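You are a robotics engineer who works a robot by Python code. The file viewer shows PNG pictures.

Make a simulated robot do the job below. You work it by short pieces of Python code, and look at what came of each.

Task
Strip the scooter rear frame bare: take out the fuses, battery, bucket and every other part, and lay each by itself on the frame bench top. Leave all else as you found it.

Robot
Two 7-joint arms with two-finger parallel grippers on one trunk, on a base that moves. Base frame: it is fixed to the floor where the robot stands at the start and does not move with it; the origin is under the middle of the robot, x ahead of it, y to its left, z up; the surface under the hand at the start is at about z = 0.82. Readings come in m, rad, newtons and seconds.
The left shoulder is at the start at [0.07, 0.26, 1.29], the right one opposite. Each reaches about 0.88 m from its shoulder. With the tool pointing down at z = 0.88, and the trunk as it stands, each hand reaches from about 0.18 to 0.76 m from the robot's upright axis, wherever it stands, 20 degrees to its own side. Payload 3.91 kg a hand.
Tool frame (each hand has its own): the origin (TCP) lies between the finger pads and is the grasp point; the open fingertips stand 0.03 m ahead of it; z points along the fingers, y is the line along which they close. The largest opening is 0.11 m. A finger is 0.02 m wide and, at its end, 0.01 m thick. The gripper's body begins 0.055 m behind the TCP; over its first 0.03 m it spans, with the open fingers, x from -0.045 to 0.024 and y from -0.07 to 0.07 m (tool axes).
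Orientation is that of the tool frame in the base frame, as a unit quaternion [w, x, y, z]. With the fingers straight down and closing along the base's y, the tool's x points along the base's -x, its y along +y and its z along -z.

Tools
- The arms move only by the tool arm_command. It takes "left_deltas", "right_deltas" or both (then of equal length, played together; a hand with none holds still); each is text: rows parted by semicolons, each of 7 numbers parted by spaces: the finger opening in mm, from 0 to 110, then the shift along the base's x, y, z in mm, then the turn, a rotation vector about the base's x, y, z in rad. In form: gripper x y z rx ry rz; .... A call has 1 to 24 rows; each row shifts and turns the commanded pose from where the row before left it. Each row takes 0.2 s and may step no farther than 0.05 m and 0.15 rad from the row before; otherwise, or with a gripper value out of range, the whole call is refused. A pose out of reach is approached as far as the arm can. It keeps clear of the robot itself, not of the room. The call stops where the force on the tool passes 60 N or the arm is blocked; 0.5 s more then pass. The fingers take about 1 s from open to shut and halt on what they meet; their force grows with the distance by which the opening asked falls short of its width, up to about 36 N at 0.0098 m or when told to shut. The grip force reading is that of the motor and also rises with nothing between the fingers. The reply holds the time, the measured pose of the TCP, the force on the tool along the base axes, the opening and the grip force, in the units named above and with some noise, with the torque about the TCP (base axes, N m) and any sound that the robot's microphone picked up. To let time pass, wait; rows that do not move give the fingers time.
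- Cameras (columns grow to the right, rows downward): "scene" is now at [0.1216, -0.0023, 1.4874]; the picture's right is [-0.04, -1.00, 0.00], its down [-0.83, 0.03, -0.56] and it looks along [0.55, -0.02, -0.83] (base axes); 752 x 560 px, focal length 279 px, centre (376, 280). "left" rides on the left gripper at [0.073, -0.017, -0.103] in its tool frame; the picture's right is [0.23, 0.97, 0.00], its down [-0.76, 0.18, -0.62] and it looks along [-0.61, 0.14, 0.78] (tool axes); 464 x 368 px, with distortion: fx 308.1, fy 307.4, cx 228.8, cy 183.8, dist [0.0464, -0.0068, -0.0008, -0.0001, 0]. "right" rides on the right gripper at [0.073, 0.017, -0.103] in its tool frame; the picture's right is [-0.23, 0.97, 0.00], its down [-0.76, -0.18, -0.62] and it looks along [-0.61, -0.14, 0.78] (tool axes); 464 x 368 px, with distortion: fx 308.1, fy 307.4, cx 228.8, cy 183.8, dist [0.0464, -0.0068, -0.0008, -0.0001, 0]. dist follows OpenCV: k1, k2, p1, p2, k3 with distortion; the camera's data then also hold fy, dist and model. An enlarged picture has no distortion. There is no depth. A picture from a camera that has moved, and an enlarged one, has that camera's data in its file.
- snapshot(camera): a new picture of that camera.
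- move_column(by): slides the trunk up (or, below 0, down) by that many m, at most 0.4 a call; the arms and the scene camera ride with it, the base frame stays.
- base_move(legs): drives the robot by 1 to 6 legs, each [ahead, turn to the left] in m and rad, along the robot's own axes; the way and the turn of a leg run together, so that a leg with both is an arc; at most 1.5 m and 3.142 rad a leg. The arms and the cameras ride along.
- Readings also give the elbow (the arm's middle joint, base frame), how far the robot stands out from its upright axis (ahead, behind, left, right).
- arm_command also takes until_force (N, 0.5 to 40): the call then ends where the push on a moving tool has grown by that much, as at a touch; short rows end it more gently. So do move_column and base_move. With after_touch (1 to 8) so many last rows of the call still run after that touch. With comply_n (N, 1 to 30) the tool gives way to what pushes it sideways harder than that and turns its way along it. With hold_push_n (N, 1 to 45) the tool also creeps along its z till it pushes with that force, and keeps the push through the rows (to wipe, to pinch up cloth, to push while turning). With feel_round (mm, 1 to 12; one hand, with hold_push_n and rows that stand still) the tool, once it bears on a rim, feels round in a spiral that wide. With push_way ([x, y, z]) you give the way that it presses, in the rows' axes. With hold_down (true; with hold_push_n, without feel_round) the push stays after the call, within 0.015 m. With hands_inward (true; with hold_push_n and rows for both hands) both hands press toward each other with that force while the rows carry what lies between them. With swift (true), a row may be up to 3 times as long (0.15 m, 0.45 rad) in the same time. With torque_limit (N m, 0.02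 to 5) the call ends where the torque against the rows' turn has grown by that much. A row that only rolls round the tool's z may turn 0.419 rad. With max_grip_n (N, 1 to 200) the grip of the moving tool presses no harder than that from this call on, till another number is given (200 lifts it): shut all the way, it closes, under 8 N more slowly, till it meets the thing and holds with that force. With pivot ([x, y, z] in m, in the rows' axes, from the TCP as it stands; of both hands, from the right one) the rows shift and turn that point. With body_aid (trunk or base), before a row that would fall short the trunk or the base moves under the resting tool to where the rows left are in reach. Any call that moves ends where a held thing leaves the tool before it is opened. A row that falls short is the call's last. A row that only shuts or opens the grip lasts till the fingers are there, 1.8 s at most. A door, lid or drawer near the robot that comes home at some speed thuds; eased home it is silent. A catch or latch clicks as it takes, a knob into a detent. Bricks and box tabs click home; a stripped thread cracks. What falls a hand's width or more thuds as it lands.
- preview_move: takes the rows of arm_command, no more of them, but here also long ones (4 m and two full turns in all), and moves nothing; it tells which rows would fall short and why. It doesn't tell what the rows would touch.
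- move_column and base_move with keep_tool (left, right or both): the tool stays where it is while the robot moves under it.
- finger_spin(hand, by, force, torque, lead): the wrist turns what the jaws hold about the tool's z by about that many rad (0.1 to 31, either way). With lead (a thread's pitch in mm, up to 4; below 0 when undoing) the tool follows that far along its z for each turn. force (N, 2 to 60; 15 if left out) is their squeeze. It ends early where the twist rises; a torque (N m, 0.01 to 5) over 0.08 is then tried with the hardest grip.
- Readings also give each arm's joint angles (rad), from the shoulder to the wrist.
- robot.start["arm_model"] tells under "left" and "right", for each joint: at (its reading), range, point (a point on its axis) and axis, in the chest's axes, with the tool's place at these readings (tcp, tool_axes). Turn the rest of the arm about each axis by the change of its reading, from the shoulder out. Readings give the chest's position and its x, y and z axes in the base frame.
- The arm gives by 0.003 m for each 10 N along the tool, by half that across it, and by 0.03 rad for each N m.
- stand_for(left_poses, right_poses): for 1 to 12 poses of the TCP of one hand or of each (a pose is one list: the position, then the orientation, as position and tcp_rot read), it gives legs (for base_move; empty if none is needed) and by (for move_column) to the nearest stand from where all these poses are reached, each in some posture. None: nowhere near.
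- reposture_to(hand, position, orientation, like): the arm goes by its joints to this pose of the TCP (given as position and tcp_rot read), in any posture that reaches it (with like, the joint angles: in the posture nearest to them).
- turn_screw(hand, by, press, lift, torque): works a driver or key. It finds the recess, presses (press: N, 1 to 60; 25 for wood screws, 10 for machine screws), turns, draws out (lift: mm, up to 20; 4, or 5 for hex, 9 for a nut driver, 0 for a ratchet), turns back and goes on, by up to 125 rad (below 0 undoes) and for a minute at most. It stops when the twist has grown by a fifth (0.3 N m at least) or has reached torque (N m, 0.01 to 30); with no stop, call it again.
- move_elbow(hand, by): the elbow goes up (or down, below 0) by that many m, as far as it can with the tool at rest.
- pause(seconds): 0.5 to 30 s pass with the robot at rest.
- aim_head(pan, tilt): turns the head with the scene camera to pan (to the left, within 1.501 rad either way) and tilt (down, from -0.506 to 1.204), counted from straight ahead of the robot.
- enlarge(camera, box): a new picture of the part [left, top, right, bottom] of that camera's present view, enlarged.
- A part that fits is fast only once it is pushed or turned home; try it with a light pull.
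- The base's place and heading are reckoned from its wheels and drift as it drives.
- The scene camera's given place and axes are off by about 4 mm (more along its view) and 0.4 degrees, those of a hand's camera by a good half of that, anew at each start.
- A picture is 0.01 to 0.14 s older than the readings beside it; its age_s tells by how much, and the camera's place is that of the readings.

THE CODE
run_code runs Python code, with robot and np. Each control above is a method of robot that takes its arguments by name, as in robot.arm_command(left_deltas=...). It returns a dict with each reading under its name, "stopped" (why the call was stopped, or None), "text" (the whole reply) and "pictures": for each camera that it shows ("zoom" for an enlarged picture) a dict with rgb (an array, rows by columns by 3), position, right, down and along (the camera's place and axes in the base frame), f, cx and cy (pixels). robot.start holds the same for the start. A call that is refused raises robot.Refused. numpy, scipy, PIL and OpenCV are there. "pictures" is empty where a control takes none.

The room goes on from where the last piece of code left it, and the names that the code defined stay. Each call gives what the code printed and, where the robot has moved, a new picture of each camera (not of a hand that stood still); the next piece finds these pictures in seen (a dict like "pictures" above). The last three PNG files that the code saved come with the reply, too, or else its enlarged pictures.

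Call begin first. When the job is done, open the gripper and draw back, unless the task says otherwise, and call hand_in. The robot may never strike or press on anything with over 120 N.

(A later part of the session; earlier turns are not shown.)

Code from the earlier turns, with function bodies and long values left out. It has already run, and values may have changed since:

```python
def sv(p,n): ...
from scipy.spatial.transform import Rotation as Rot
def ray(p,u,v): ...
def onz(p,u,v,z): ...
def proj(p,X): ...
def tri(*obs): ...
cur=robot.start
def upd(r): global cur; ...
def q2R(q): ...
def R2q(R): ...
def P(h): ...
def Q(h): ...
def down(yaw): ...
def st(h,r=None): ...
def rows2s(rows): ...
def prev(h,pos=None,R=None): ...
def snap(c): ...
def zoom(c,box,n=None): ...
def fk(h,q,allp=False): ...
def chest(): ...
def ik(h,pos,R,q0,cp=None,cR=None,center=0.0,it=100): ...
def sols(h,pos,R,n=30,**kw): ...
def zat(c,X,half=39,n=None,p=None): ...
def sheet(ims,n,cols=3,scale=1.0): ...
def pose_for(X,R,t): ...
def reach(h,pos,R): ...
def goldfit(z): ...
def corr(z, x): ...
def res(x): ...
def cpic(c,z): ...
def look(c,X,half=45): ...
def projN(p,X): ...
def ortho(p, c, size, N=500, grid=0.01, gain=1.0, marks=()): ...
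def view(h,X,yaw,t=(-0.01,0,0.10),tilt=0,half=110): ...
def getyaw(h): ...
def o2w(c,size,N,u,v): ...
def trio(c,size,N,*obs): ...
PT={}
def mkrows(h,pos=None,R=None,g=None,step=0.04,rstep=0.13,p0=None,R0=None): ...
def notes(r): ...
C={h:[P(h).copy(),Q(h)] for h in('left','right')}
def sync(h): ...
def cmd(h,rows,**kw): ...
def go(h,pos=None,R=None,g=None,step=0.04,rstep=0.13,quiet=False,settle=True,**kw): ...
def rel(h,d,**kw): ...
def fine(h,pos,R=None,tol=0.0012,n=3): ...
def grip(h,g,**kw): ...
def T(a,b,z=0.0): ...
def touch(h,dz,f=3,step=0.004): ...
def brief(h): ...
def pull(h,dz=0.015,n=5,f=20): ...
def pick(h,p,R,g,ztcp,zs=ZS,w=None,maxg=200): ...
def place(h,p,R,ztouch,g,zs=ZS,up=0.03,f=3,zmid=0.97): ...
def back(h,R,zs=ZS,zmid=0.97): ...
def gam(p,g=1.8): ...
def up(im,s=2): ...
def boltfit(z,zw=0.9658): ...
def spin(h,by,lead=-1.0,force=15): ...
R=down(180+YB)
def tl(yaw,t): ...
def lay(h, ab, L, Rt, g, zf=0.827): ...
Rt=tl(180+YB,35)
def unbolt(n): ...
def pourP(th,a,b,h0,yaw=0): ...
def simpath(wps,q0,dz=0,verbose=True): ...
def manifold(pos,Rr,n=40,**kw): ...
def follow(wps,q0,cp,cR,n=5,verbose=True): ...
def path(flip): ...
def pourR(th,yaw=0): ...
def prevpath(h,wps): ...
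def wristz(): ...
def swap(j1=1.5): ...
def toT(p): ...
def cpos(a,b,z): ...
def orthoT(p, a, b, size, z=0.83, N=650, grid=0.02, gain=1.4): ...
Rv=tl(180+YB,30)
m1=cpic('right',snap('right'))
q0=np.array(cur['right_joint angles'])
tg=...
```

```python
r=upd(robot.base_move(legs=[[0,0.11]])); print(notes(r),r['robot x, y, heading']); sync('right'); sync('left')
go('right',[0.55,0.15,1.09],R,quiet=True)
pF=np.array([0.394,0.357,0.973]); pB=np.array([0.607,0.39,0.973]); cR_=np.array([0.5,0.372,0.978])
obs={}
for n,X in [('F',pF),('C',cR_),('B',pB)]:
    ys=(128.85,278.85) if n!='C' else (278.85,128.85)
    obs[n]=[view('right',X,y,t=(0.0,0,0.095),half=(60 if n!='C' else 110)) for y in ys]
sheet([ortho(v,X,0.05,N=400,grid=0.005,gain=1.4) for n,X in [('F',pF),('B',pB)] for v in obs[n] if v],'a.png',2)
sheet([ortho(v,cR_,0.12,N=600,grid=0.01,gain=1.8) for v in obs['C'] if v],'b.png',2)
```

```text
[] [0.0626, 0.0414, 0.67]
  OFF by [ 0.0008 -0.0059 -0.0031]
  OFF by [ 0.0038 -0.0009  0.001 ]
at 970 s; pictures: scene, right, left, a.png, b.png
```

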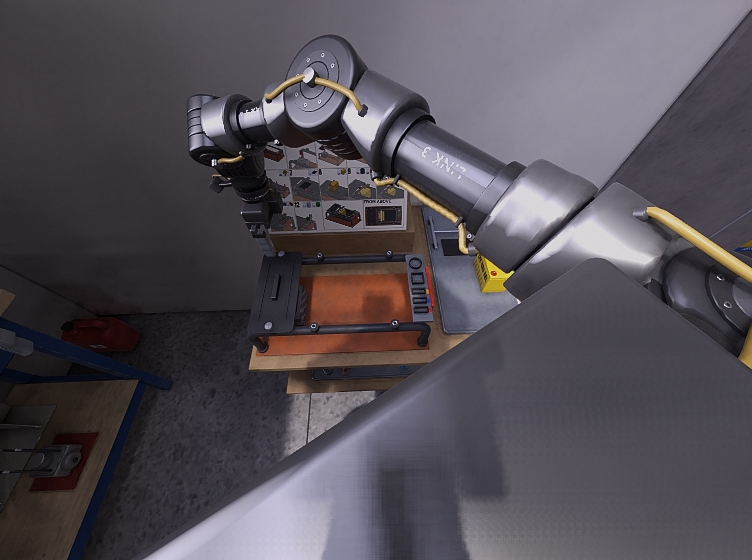

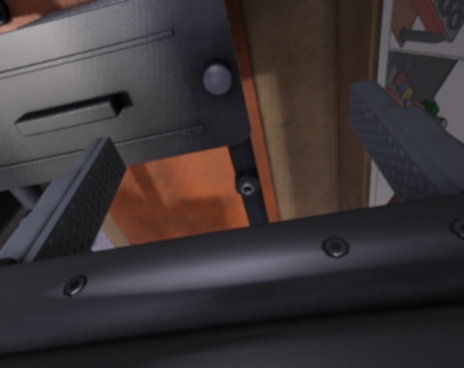

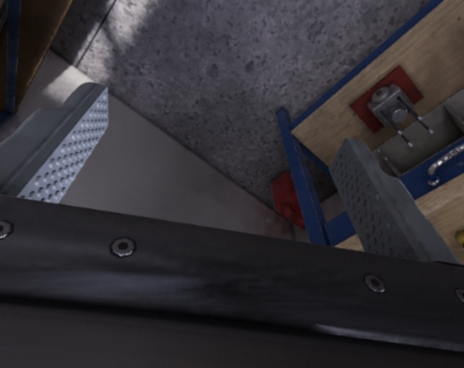

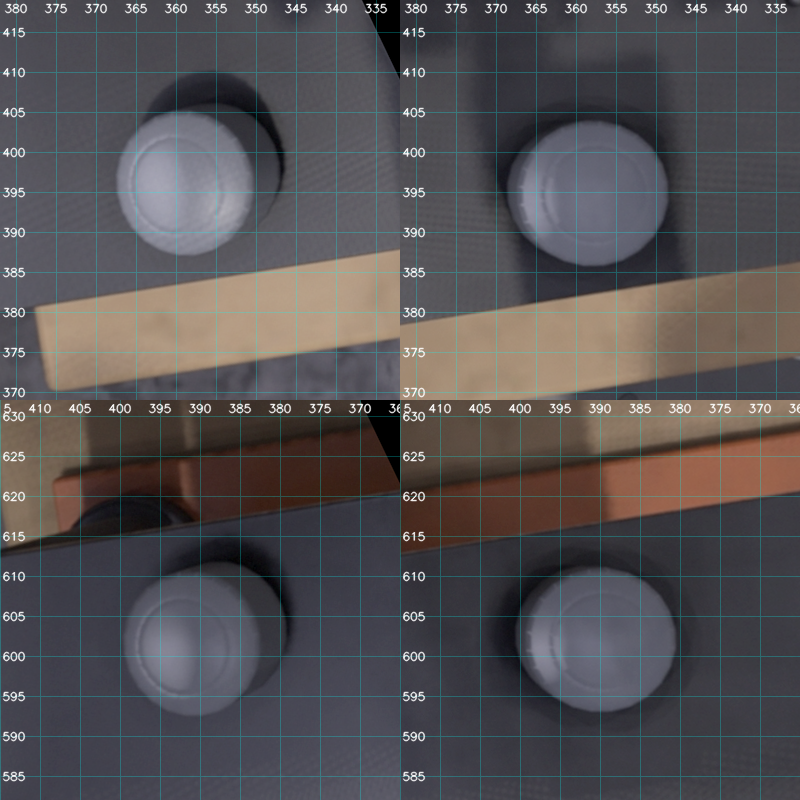

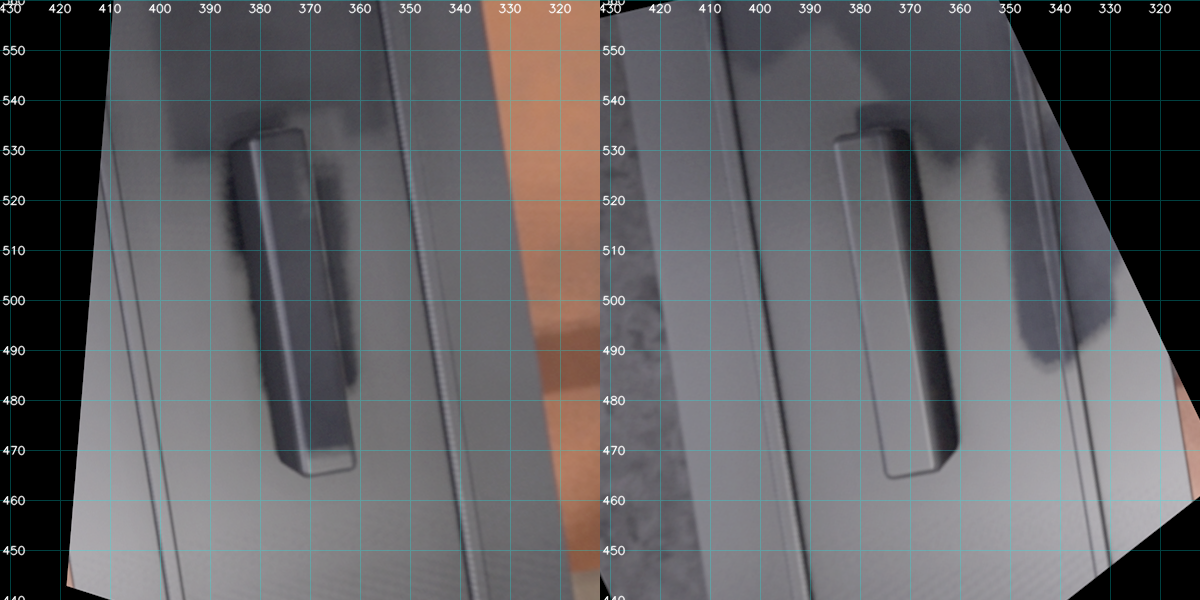

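```python
PT['pinF'],e=trio(pF,0.05,400,(obs['F'][0],184,183),(obs['F'][1],197,193)); print(PT['pinF'],e)
PT['pinB'],e=trio(pB,0.05,400,(obs['B'][0],190,243),(obs['B'][1],203,240)); print(PT['pinB'],e)
PT['crib'],e=trio(cR_,0.12,600,(obs['C'][0],303.75,302.75),(obs['C'][1],286,306)); print(PT['crib'],e)
d=PT['pinB']-PT['pinF']; print(np.degrees(np.arctan2(d[1],d[0])),np.linalg.norm(d),(PT['pinB']+PT['pinF'])/2)
def getpin(n):
    p=PT[n]; h='right'
    go(h,[p[0],p[1],1.06],R,g=30,quiet=True)
    go(h,[p[0],p[1],1.012],R,quiet=True); fine(h,[p[0],p[1],1.012],R,tol=0.001,n=4); brief(h)
    r=touch(h,0.028,f=3,step=0.002); z=P(h)[2]
    assert r['stopped'] and 0.985<z<0.998
    go(h,[p[0],p[1],z+0.0015],R,quiet=True)
    grip(h,0)
    r=pull(h,0.024,n=12,f=10)
    return look(h,P(h)+[0,0,-0.035],90)
a=getpin('pinB'); sv({'rgb':gam(a,1.3)},'a.png')
zoom('scene',[235,215,325,295],'b.png')
```

```text
[0.3957 0.3582 0.9749] [np.float64(0.8), np.float64(0.8)]
[0.6021 0.3905 0.9754] [np.float64(0.0), np.float64(0.0)]
[0.4997 0.3731 0.9832] [np.float64(0.0), np.float64(0.0)]
8.871844432353965 0.20894576070174442 [0.4989 0.3743 0.9751]
right [0.6022 0.3906 1.0119] F [-0.5, 0.0, 0.2] w 0.0301 gf 0.0 
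right p [0.6029 0.3913 0.9931] yaw -171.2 z [-0.002  0.002 -1.   ] F [-0.1, -0.8, -0.4] T [-0.02, 0.0, 0.01] w 0.03 gf 0.5 stop stopped in row 12 (right hand): the force on the tool changed by as much as was asked; the commanded pose now lies on the row's line, as far along as the tool got t 978.7
right p [0.6    0.3907 0.9946] yaw -171.2 z [ 0.002 -0.004 -1.   ] F [-1.5, -1.9, 3.1] T [-0.04, 0.05, -0.01] w 0.0167 gf 36.2 stop None t 980.6
right [0.6016 0.3908 1.0183] F [0.3, -0.3, 0.1] w 0.0167 gf 36.1
at 983 s; pictures: scene, right, a.png, b.png
```

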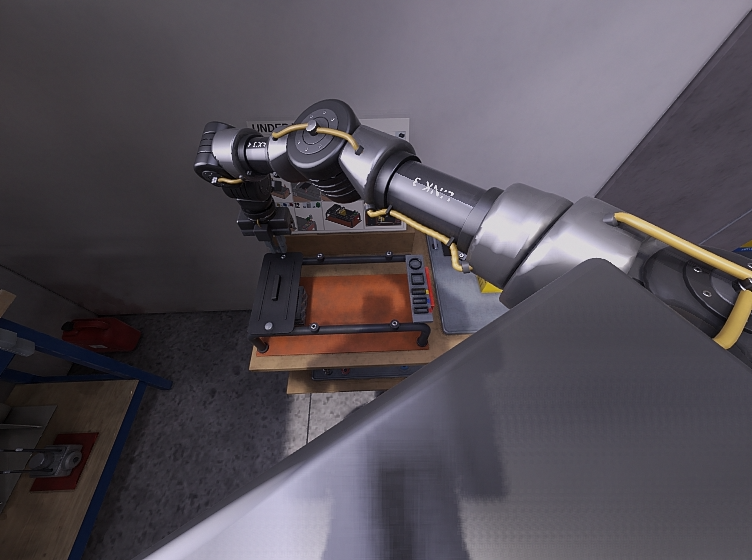

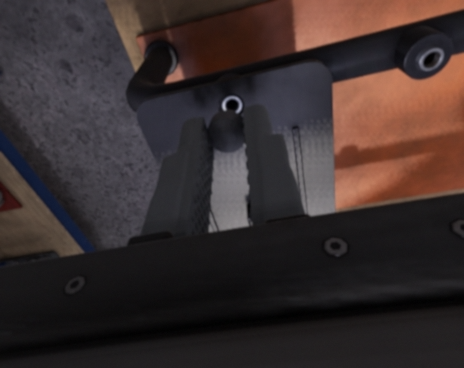

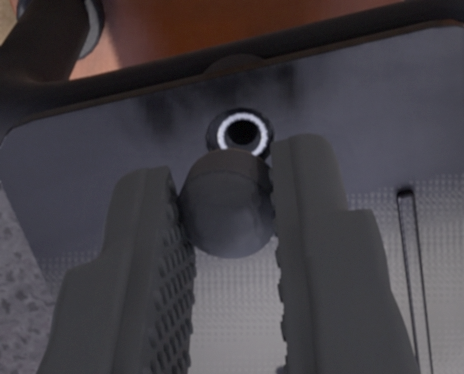

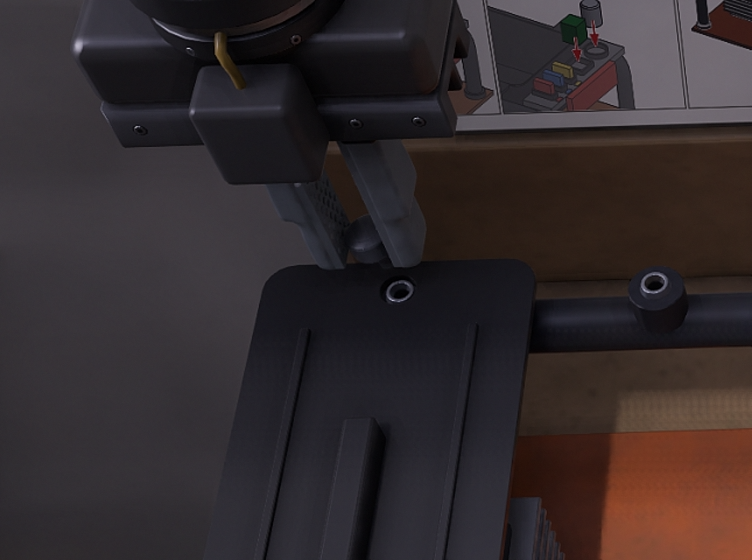

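```python
rel('right',[0,0,0.04],quiet=True)
def laypos(ab,L,Rt): return T(*ab,0.829)-Rt.apply([0,0,L])
def lay2(h,ab,L,Rt,g):
    pos=laypos(ab,L,Rt); c=C[h][0]
    W=[(np.array([c[0],c[1],1.06]),R),(T(0.12,-0.12,1.06),R),(T(0.12,0.05,1.03),R),(np.r_[pos[:2],0.97],Rt),(pos+[0,0,0.012],Rt)]
    t_=prevpath(h,W+[(pos-[0,0,0.01],Rt)]); assert 'every row' in t_, t_
    for p1,R1 in W: go(h,p1,R1,quiet=True)
    brief(h); print(cur['right_joint angles'],wristz())
    r=touch(h,0.024,f=2.5,step=0.002)
    if not r['stopped']: raise RuntimeError('no touch')
    tip=T(*ab,0.83); a=look(h,tip,90)
    grip(h,g); rel(h,[0,0,0.05],step=0.01,quiet=True)
    upd(robot.pause(seconds=1.5))
    return a,look(h,tip,180)
a1,a2=lay2('right',(0.095,0.175),0.041,Rt,30)
sheet([a1,a2],'a.png',2)
```

```text
OFF by [0.0008 0.0046 0.0015]
right [ 0.5864 -0.2336  0.8743] F [-0.3, 0.2, -0.3] w 0.0167 gf 35.7 
[0.771, 1.339, -2.409, 1.99, 0.815, -0.836, -1.424] [[0.548, -0.372, 1.288], [0.464, -0.312, 1.077], [0.478, -0.252, 1.03]]
right p [ 0.5863 -0.233   0.8593] yaw -171.3 z [ 0.569  0.092 -0.817] F [0.2, 0.1, -0.2] T [0.0, 0.02, 0.0] w 0.017 gf 35.9 stop stopped in row 10 (right hand): the force on the tool changed by as much as was asked; the commanded pose now lies on the row's line, as far along as the tool got t 995.4
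right p [ 0.5863 -0.2327  0.8587] yaw -171.3 z [ 0.568  0.091 -0.818] F [0.4, -0.7, 0.0] T [-0.01, 0.0, -0.01] w 0.0302 gf 0.1 stop None t 996.6
at 1000 s; pictures: scene, right, a.png
```

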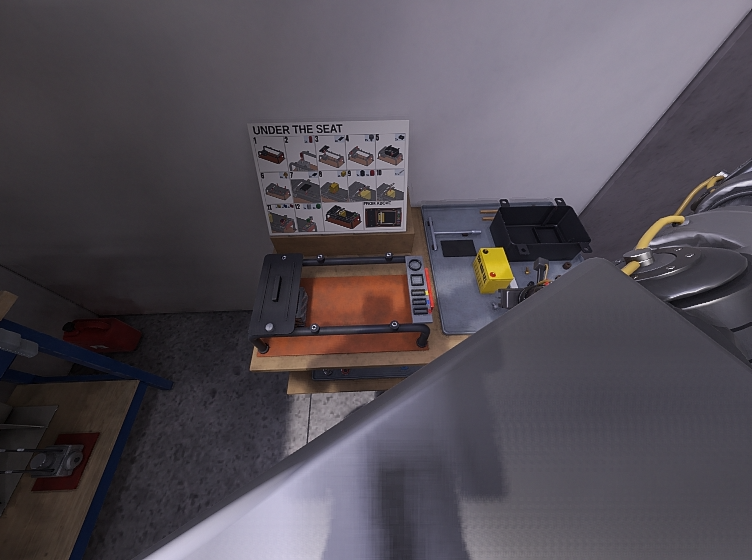

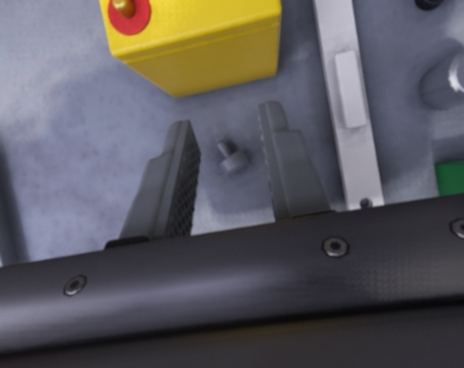

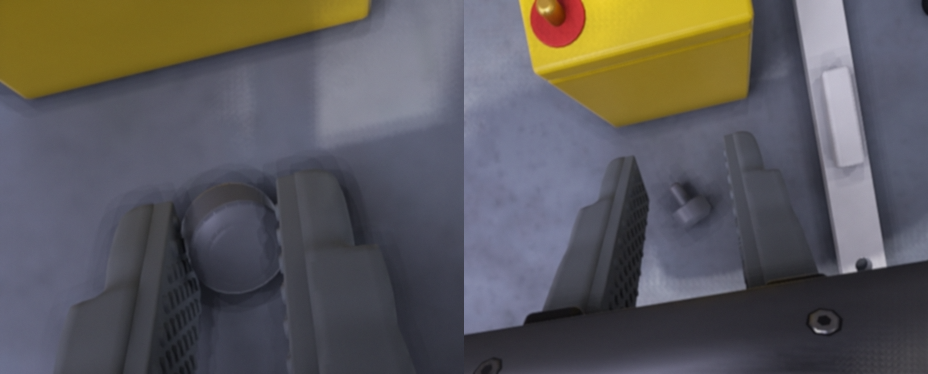

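```python
def ret(h):
    c=C[h][0]
    go(h,[c[0],c[1],0.98],quiet=True); go(h,T(0.12,0.05,1.04),R,quiet=True); go(h,T(0.12,-0.12,1.06),R,quiet=True)
ret('right')
a0=getpin('pinF'); assert not cur['stopped']
rel('right',[0,0,0.04],quiet=True)
a1,a2=lay2('right',(0.047,0.158),0.041,Rt,30)
sheet([a0,a1,a2],'a.png',3)
```

```text
right [0.3959 0.3577 1.012 ] F [0.3, -0.4, -0.5] w 0.0302 gf 0.1 
right p [0.3999 0.3603 0.9926] yaw -171.2 z [-0.004 -0.    -1.   ] F [-1.4, 0.4, 0.2] T [0.01, -0.01, 0.0] w 0.0301 gf 0.1 stop stopped in row 11 (right hand): the force on the tool changed by as much as was asked; the commanded pose now lies on the row's line, as far along as the tool got t 1012.1
right p [0.3924 0.3577 0.9941] yaw -171.1 z [ 0.008 -0.001 -1.   ] F [1.2, -2.3, 1.1] T [-0.07, 0.02, 0.04] w 0.0168 gf 36.0 stop None t 1014.0
right [0.3927 0.3586 1.0185] F [-0.9, 0.1, 0.2] w 0.0168 gf 36.0 
  OFF by [-0.0039  0.0004 -0.0014]
  OFF by [-0.0034  0.0019  0.0028]
right [ 0.54   -0.2253  0.8759] F [0.4, 0.4, -0.1] w 0.0166 gf 35.8 
[0.483, 1.274, -2.243, 2.066, 1.112, -0.888, -1.695] [[0.531, -0.373, 1.253], [0.407, -0.306, 1.066], [0.431, -0.242, 1.03]]
right p [ 0.5381 -0.2245  0.8573] yaw -171.2 z [ 0.564  0.085 -0.821] F [-0.2, 0.9, 0.0] T [0.02, 0.02, 0.0] w 0.0165 gf 36.1 stop stopped in row 11 (right hand): the force on the tool changed by as much as was asked; the commanded pose now lies on the row's line, as far along as the tool got t 1029.5
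right p [ 0.5391 -0.2232  0.8566] yaw -171.2 z [ 0.564  0.085 -0.821] F [-0.5, 0.9, 1.3] T [0.02, -0.01, -0.02] w 0.0306 gf 0.0 stop None t 1030.5
at 1034 s; pictures: scene, right, a.png
```

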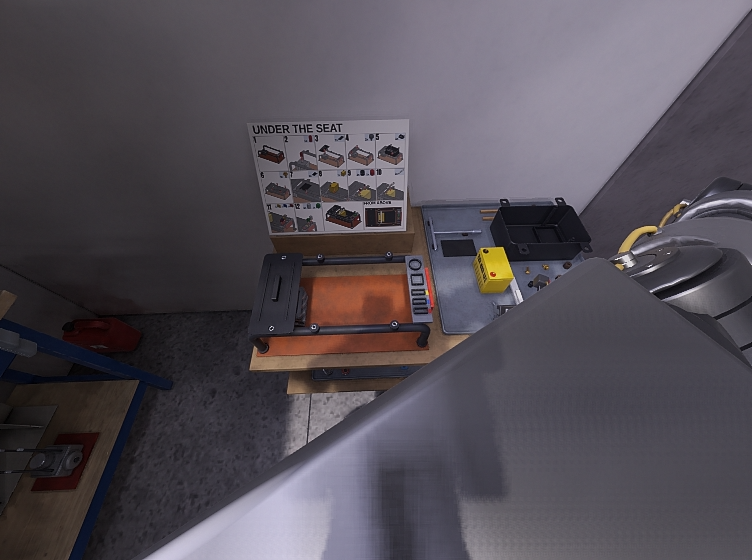

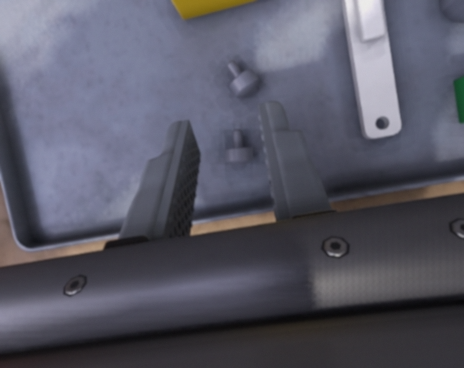

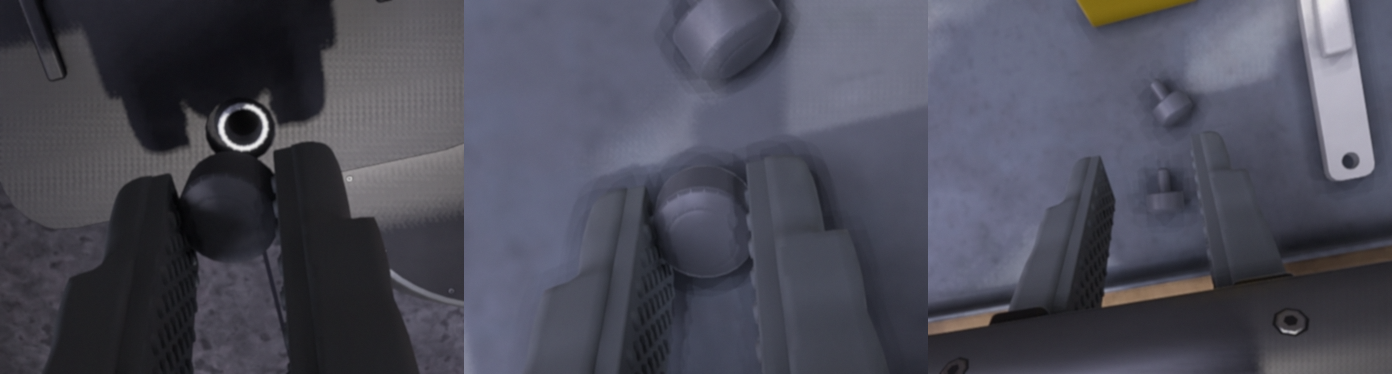

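```python
c=C['right'][0]; go('right',[c[0],c[1],0.98],quiet=True)
go('right',T(0.12,0.12,1.04),Rv,g=110,quiet=True); m1=cpic('right',snap('right'))
go('right',T(0.22,0.09,1.06),Rv,quiet=True); m2=cpic('right',snap('right'))
sheet([orthoT(m1,0.13,0.13,0.34),orthoT(m2,0.2,0.13,0.34)],'a.png',2)
go('right',T(0.12,-0.12,1.08),R,quiet=True)
sheet([orthoT(v,0.075,-0.438,0.13,z=0.9655,grid=0.01,gain=1.8) for v in obs['C']],'b.png',2); print(toT(PT['crib']),toT(PT['pinF']),toT(PT['pinB']))
```

```text
[ 0.0773 -0.4376  0.9832] [-0.0277 -0.4389  0.9749] [ 0.1812 -0.439   0.9754]
at 1040 s; pictures: scene, right, a.png, b.png
```

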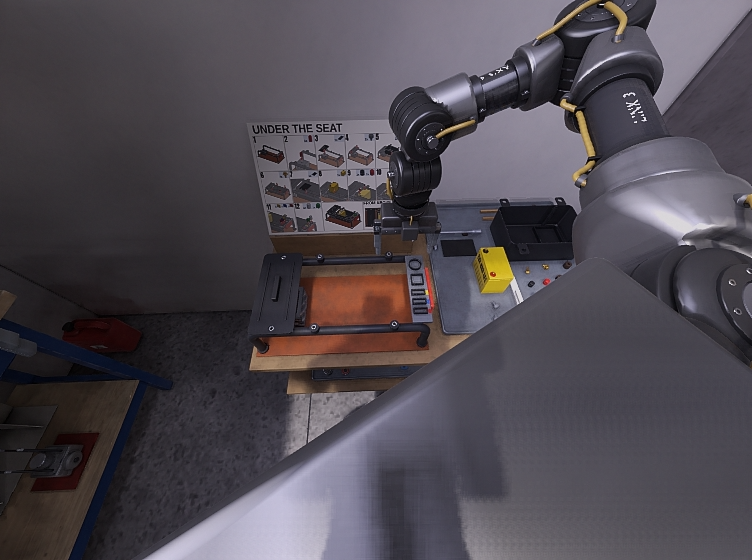

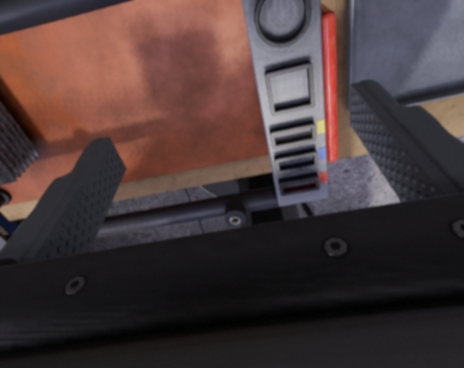

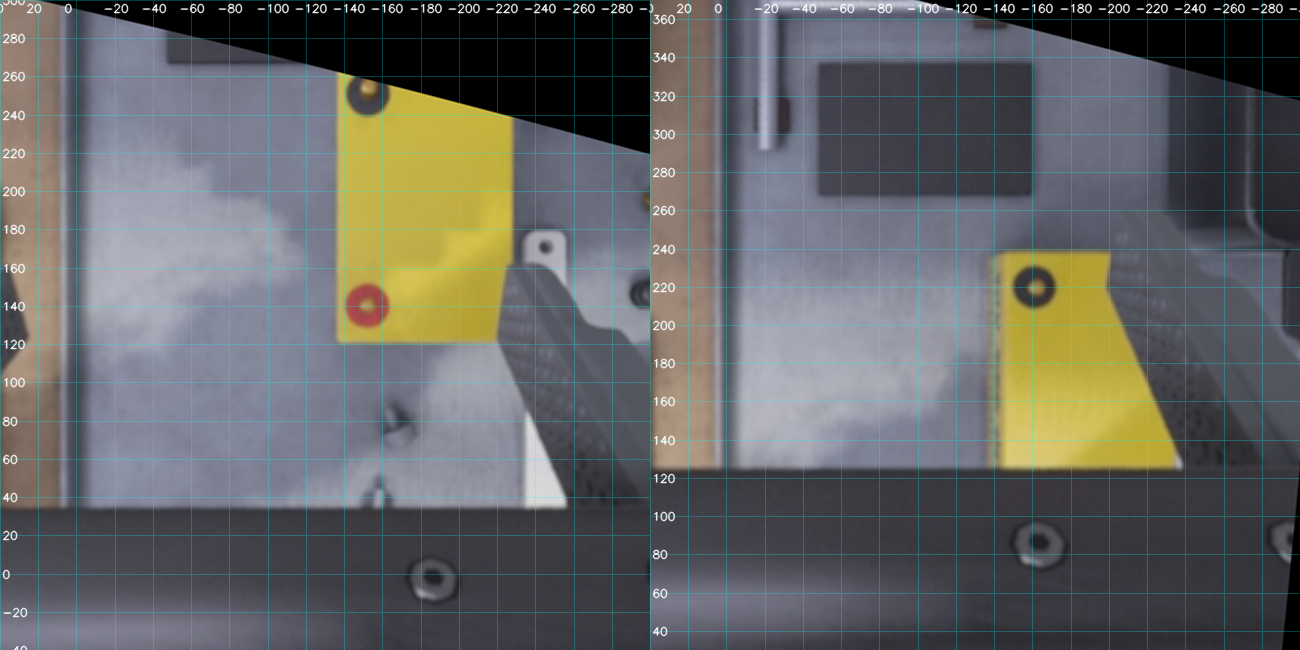

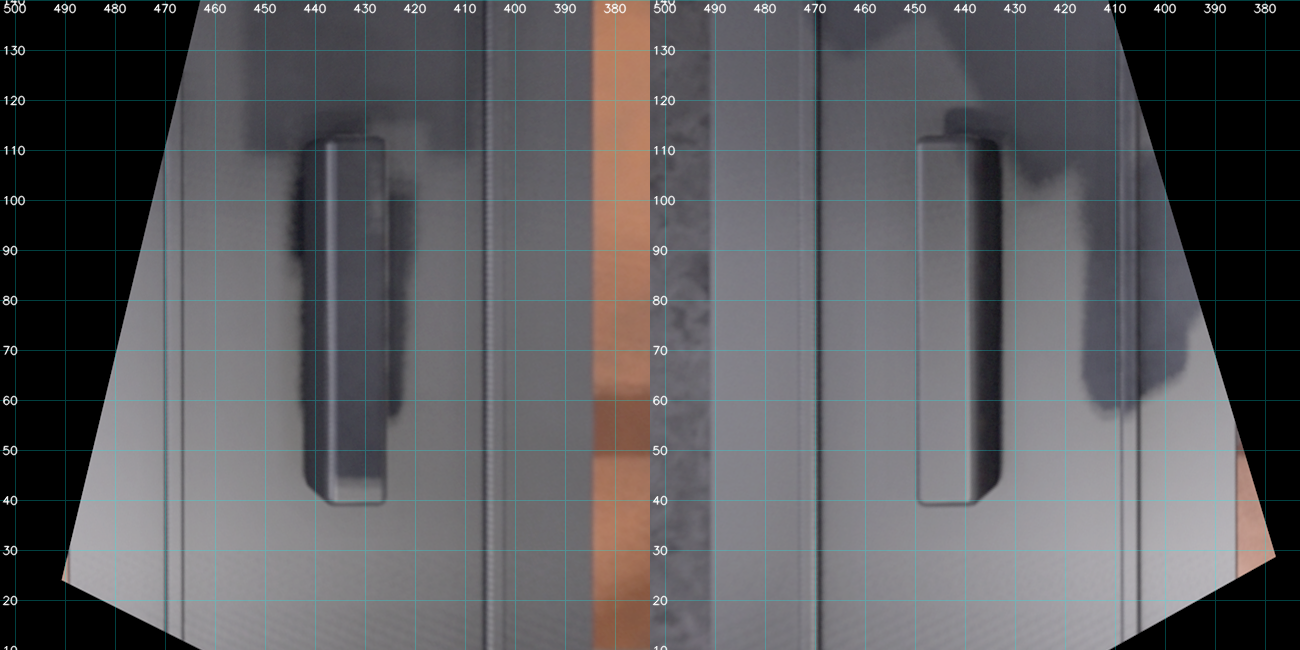

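```python
p=PT['crib']
pick('right',p,R,24,0.9965,zs=1.06,w=0.010)
r=pull('right',0.02,n=10,f=12); assert not r['stopped']
rel('right',[0,0,0.05],step=0.015); upd(robot.pause(seconds=0.5)); st('right')
sv({'rgb':gam(zoom('scene',[205,215,345,365]),1.4)},'a.png')
```

```text
right p [0.501  0.3721 0.9999] yaw -171.1 z [ 0.002 -0.004 -1.   ] F [-0.1, -0.7, -0.2] T [-0.04, -0.06, -0.03] w 0.0115 gf 35.3 stop None t 1048.3
right [0.5006 0.3733 1.0189] F [0.1, 0.5, -1.6] w 0.0115 gf 36.0 
right p [0.5013 0.374  1.069 ] yaw -171.2 z [ 0.002 -0.002 -1.   ] F [-0.7, 0.2, -0.9] T [-0.01, 0.02, -0.01] w 0.0115 gf 36.3 stop None t 1051.9
right p [0.5014 0.3741 1.0687] yaw -171.2 z [ 0.002 -0.002 -1.   ] F [0.4, -0.4, -1.1] T [0.01, -0.02, 0.04] w 0.0115 gf 36.2 stop None t 1052.4
at 1052 s; pictures: scene, right, a.png
```

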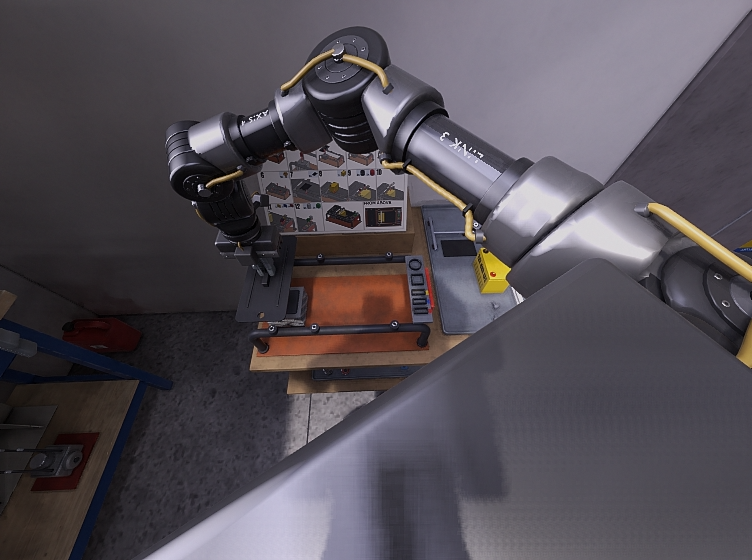

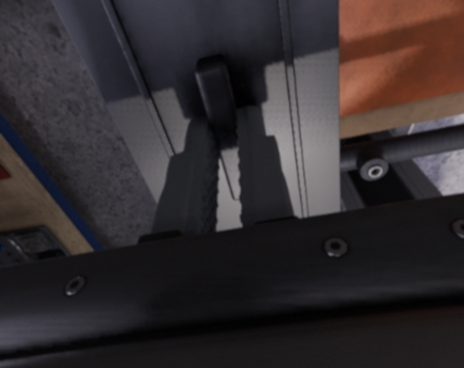

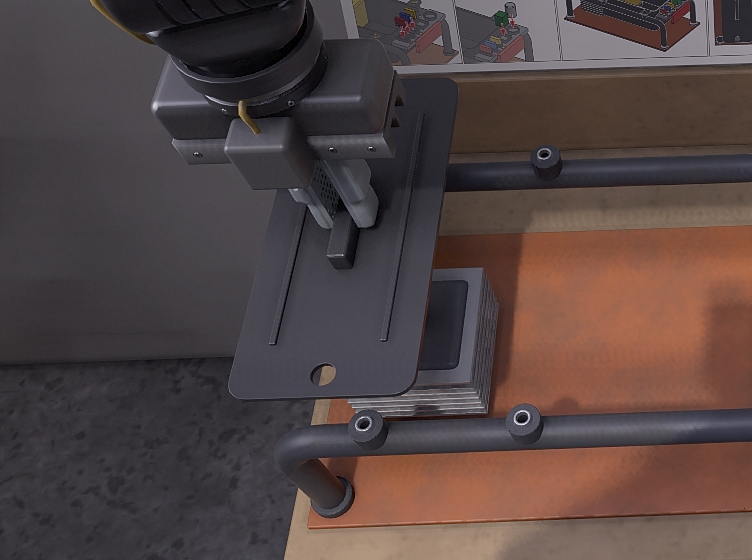

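```python
cv=T(0.132,0.066)
W=[(T(0.12,-0.12,1.065),R),(np.r_[cv[:2],1.04],R),(np.r_[cv[:2],0.96],R),(np.r_[cv[:2],0.89],R)]
t_=prevpath('right',W+[(np.r_[cv[:2],0.86],R)]); print(t_); assert 'every row' in t_
for p1,R1 in W:
    r=go('right',p1,R1,step=0.025,quiet=True); assert not r['stopped']
fine('right',W[-1][0],R); st('right'); print(toT(P('right')))
sv({'rgb':gam(zoom('scene',[405,225,565,345]),1.3)},'a.png')
```

```text
every row is in reach
  OFF by [0.     0.0043 0.0013]
right p [ 0.6319 -0.1167  0.8896] yaw -170.9 z [-0.005  0.008 -1.   ] F [-0.4, 0.7, -2.0] T [0.01, -0.01, -0.01] w 0.0115 gf 35.8 stop None t 1060.9
[0.1327 0.0667 0.8896]
at 1061 s; pictures: scene, right, a.png
```

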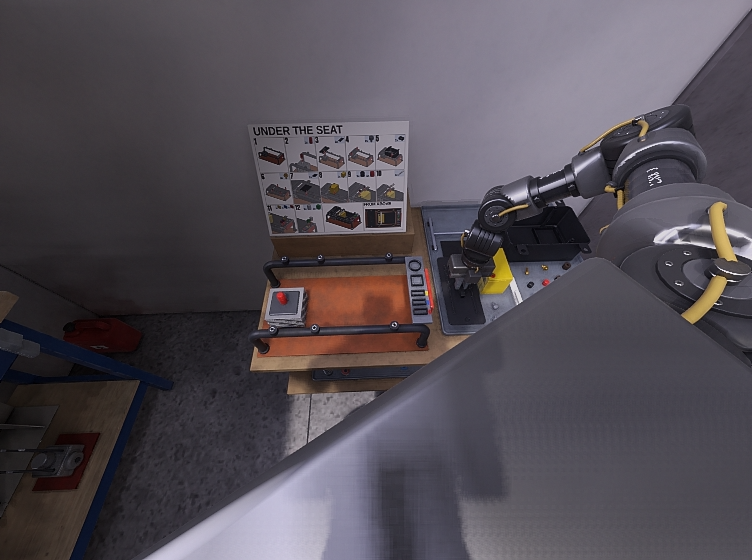

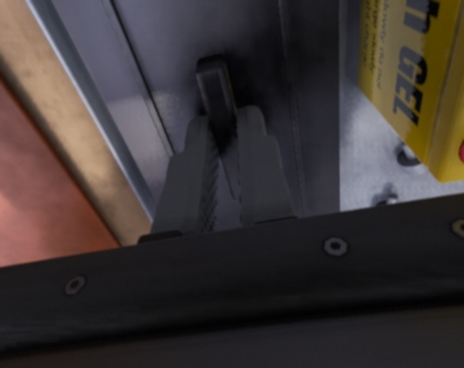

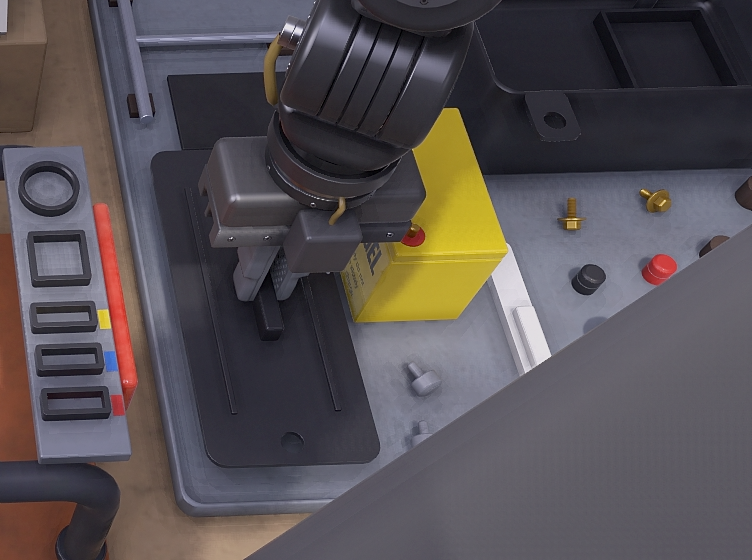

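```python
r=touch('right',0.034,f=3,step=0.002); assert r['stopped'] and P('right')[2]<0.868
grip('right',22); rel('right',[0,0,0.11],step=0.02,quiet=True)
go('right',T(0.12,0.05,1.04),R,quiet=True); go('right',T(0.12,-0.12,1.07),R,g=60,quiet=True)
sv({'rgb':gam(zoom('scene',[405,225,565,345]),1.3)},'b.png')
X=np.array([0.5,0.365,0.94])
o=[view('right',X,y,t=(0.0,0,0.12),half=80) for y in (128.85,278.85)]
o3=view('right',X,188.85,t=(-0.05,0,0.11),half=80)
sheet([gam(v,1.2) for v in o+[o3] if v]+[ortho(v,X,0.07,N=374,grid=0.01,gain=1.2) for v in o],'a.png',3)
```

```text
right p [ 0.6346 -0.117   0.8643] yaw -170.9 z [-0.003  0.008 -1.   ] F [-0.5, -0.2, -1.2] T [-0.02, -0.01, -0.01] w 0.0115 gf 35.9 stop stopped in row 15 (right hand): the force on the tool changed by as much as was asked; the commanded pose now lies on the row's line, as far along as the tool got t 1064.5
right p [ 0.6343 -0.1168  0.8643] yaw -170.9 z [-0.005  0.008 -1.   ] F [0.0, -0.6, 0.5] T [-0.03, 0.01, 0.02] w 0.0222 gf 0.0 stop None t 1065.5
  OFF by [-0.0043  0.0006 -0.0011]
at 1083 s; pictures: scene, right, b.png, a.png
```

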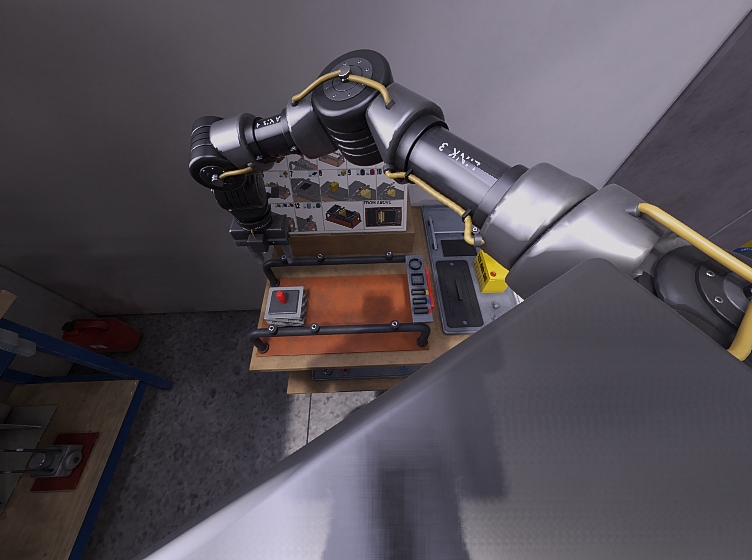

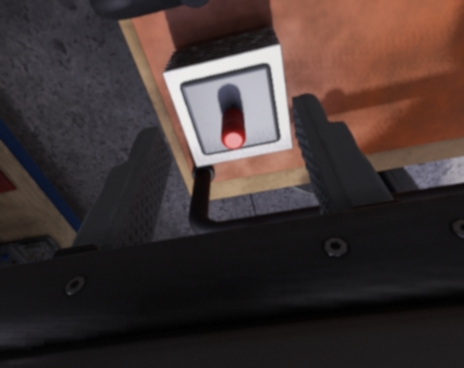

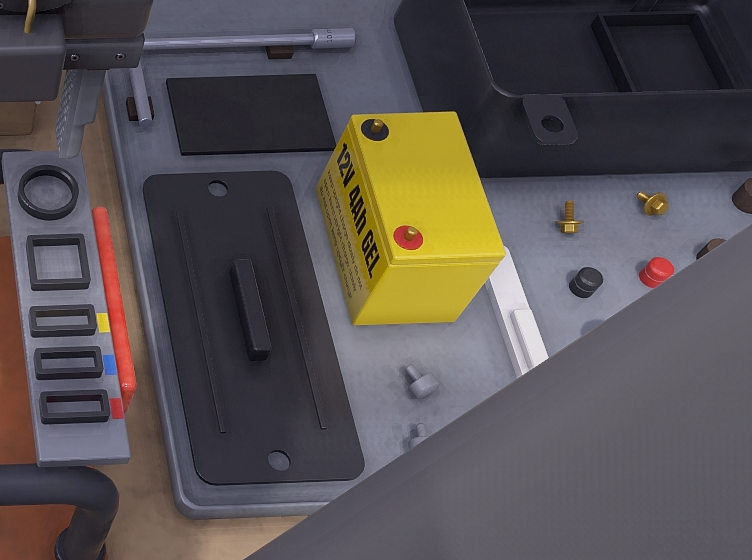

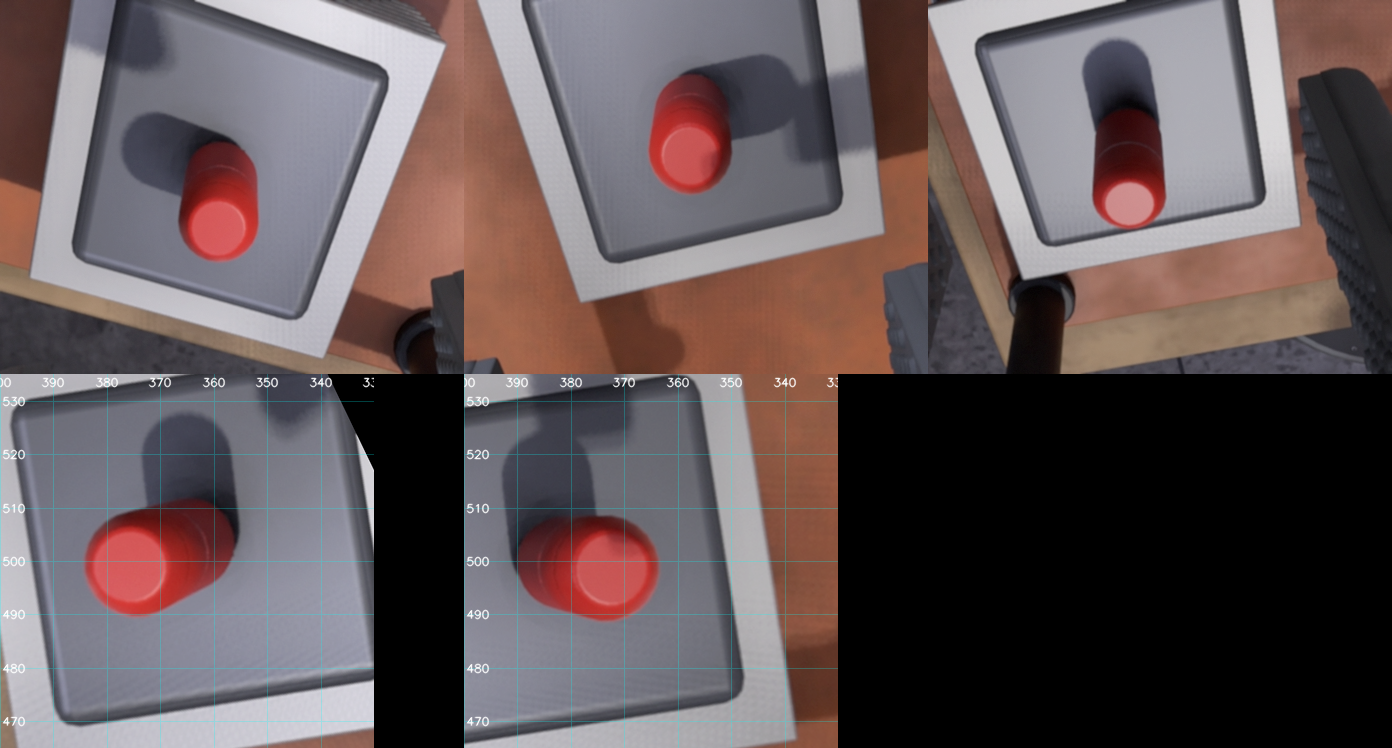

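```python
PT['plug'],e=tri((o[0],217,227),(o[1],226,155),(o3,201,204)); print(PT['plug'],e)
print('head top',tri((o[0],297,317),(o[1],1,1)) if False else tri((o[0],323,357),(o3,95,279)))
p=PT['plug']
pick('right',p,R,34,p[2]+0.005,zs=1.05,w=0.018)
zp=P('right')[2]
r=pull('right',0.036,n=18,f=15)
if not r['stopped']: rel('right',[0,0,0.05],step=0.015)
sv(look('right',P('right')+[0,0,-0.05],120),'a.png')
zoom('scene',[240,240,330,340],'b.png')
```

```text
[0.4993 0.374  0.9452] [np.float64(0.7), np.float64(0.5), np.float64(0.3)]
head top (array([0.4459, 0.4125, 0.9002]), [np.float64(0.2), np.float64(0.2)])
right p [0.4997 0.3759 0.9509] yaw -170.9 z [-0.002 -0.    -1.   ] F [-0.6, -1.3, 0.3] T [-0.01, 0.01, -0.03] w 0.0188 gf 35.7 stop None t 1088.4
right [0.4998 0.3742 0.9864] F [-0.3, 0.3, 0.1] w 0.0188 gf 36.0 
right p [0.4986 0.3746 1.0364] yaw -171.1 z [-0.002  0.002 -1.   ] F [1.0, 0.0, 0.1] T [-0.01, 0.0, 0.0] w 0.0188 gf 36.4 stop None t 1093.6
at 1094 s; pictures: scene, right, a.png, b.png
```

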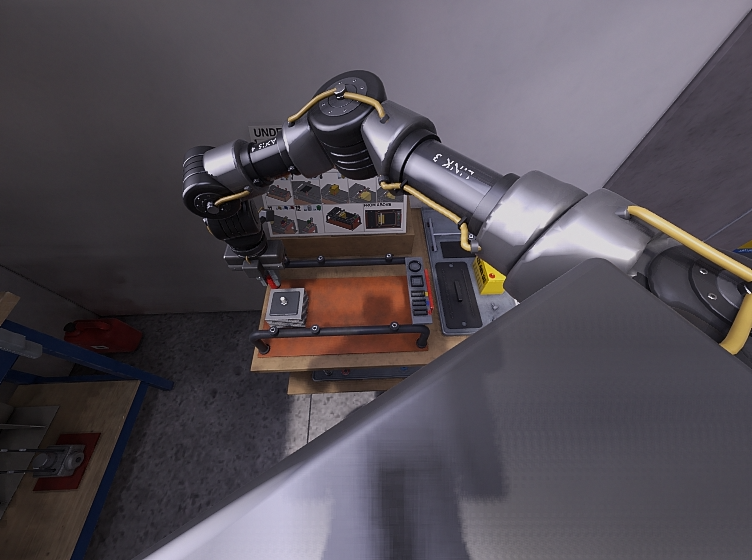

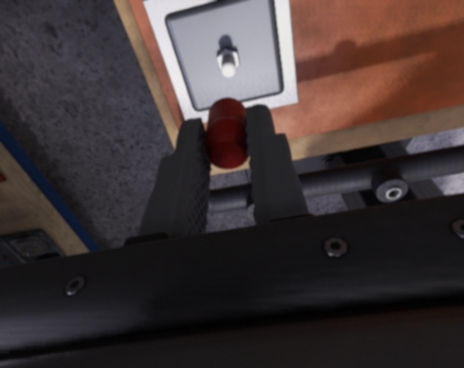

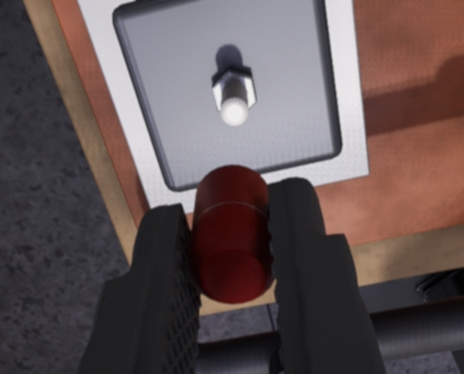

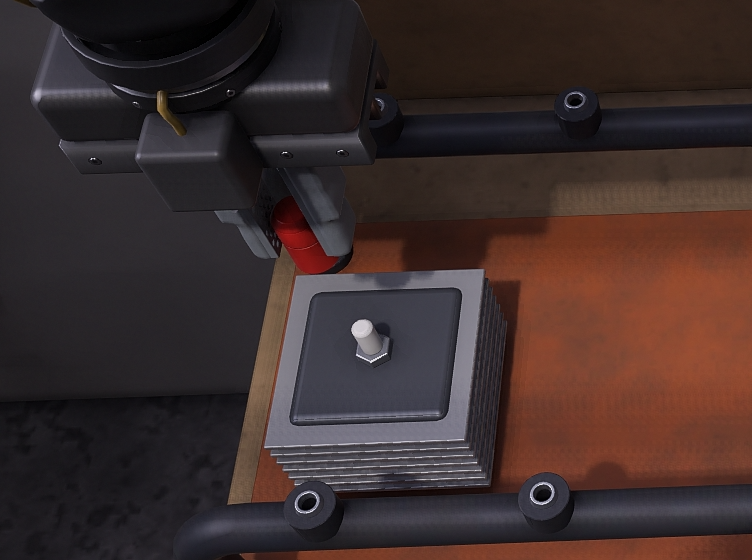

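```python
pc=T(0.036,0.201)
W=[(np.r_[P('right')[:2],1.07],R),(T(0.12,-0.12,1.07),R),(T(0.12,0.05,1.03),R),(np.r_[pc[:2],0.97],R),(np.r_[pc[:2],0.89],R)]
t_=prevpath('right',W+[(np.r_[pc[:2],0.86],R)]); print(t_); assert 'every row' in t_
for p1,R1 in W:
    r=go('right',p1,R1,step=0.035,quiet=True); assert not r['stopped']
fine('right',W[-1][0],R); st('right')
a1=look('right',T(0.036,0.2,0.84),180)
r=touch('right',0.034,f=2.5,step=0.002); assert r['stopped']
grip('right',32); rel('right',[0,0,0.06],step=0.01,quiet=True); upd(robot.pause(seconds=1.0))
a2=look('right',T(0.036,0.2,0.84),180)
sheet([a1,a2],'a.png',2)
```

```text
every row is in reach
right p [ 0.5573 -0.2646  0.8905] yaw -170.9 z [ 0.  0. -1.] F [0.4, 0.4, 0.5] T [-0.01, -0.03, -0.04] w 0.0188 gf 36.2 stop None t 1103.2
right p [ 0.5576 -0.266   0.8688] yaw -171.1 z [-0.     0.002 -1.   ] F [-0.6, -0.3, 0.7] T [-0.02, 0.03, 0.02] w 0.0188 gf 36.1 stop stopped in row 14 (right hand): the force on the tool changed by as much as was asked; the commanded pose now lies on the row's line, as far along as the tool got t 1106.4
right p [ 0.5573 -0.2668  0.8686] yaw -171.1 z [ 0.  0. -1.] F [0.3, -0.1, -0.2] T [0.03, -0.01, -0.01] w 0.0319 gf 0.1 stop None t 1107.7
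at 1110 s; pictures: scene, right, a.png
```

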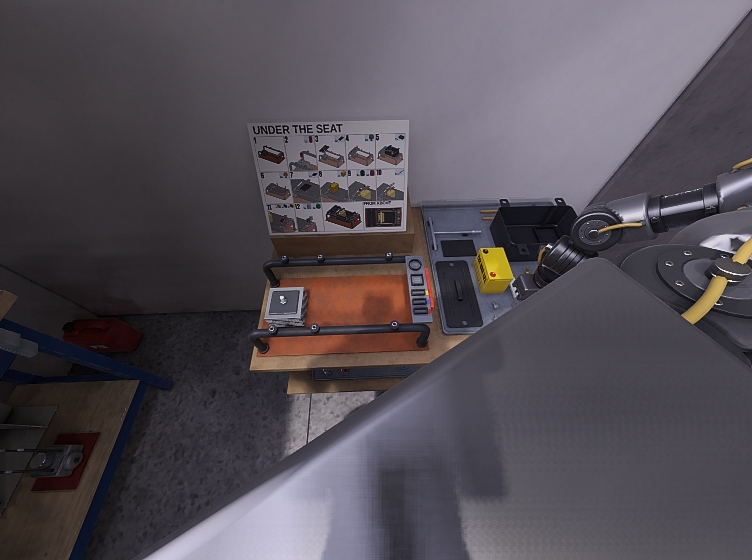

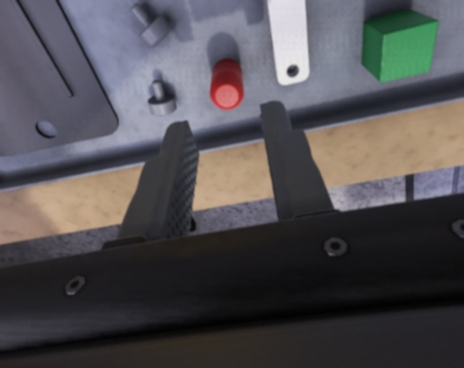

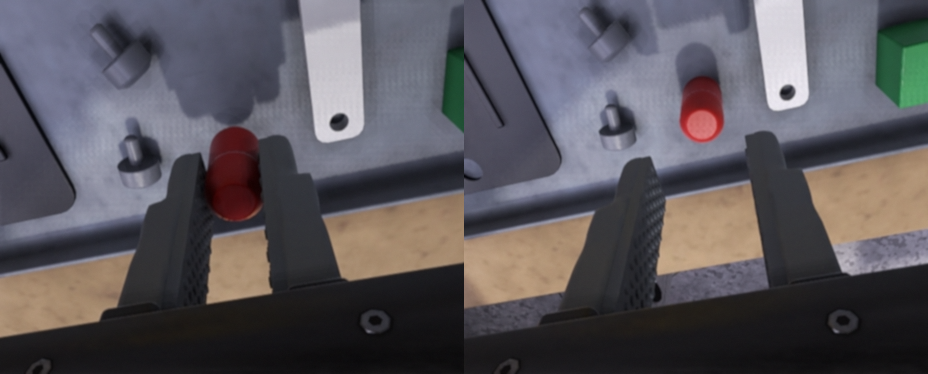

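```python
c=C['right'][0]; go('right',[c[0],c[1],1.0],quiet=True); go('right',T(0.10,0.08,1.08),R,g=110,quiet=True)
go('right',T(0.05,-0.10,1.13),R)
r=upd(robot.base_move(legs=[[-0.06,0],[0,-0.75]])); print(notes(r),r['robot x, y, heading']); sync('right'); sync('left'); st('right'); st('left')
upd(robot.aim_head(pan=0.0,tilt=0.98))
```

```text
right p [0.527  0.0377 1.1299] yaw -171.3 z [-0.002 -0.    -1.   ] F [0.2, 0.2, -0.6] T [0.03, 0.0, -0.01] w 0.1096 gf 0.0 stop None t 1115.2
[] [0.018, 0.0027, -0.087]
right p [ 0.3547 -0.3199  1.1302] yaw 145.6 z [-0.002  0.001 -1.   ] F [-0.2, -0.2, 0.3] T [-0.02, 0.0, -0.01] w 0.1096 gf 0.1 stop None t 1118.6
left p [0.5448 0.3465 1.1985] yaw -4.9 z [ 0.  0. -1.] F [0.7, 0.0, -0.7] T [0.0, -0.02, -0.01] w 0.11 gf 0.1 stop None t 1118.6
at 1120 s; pictures: scene, right, left
```

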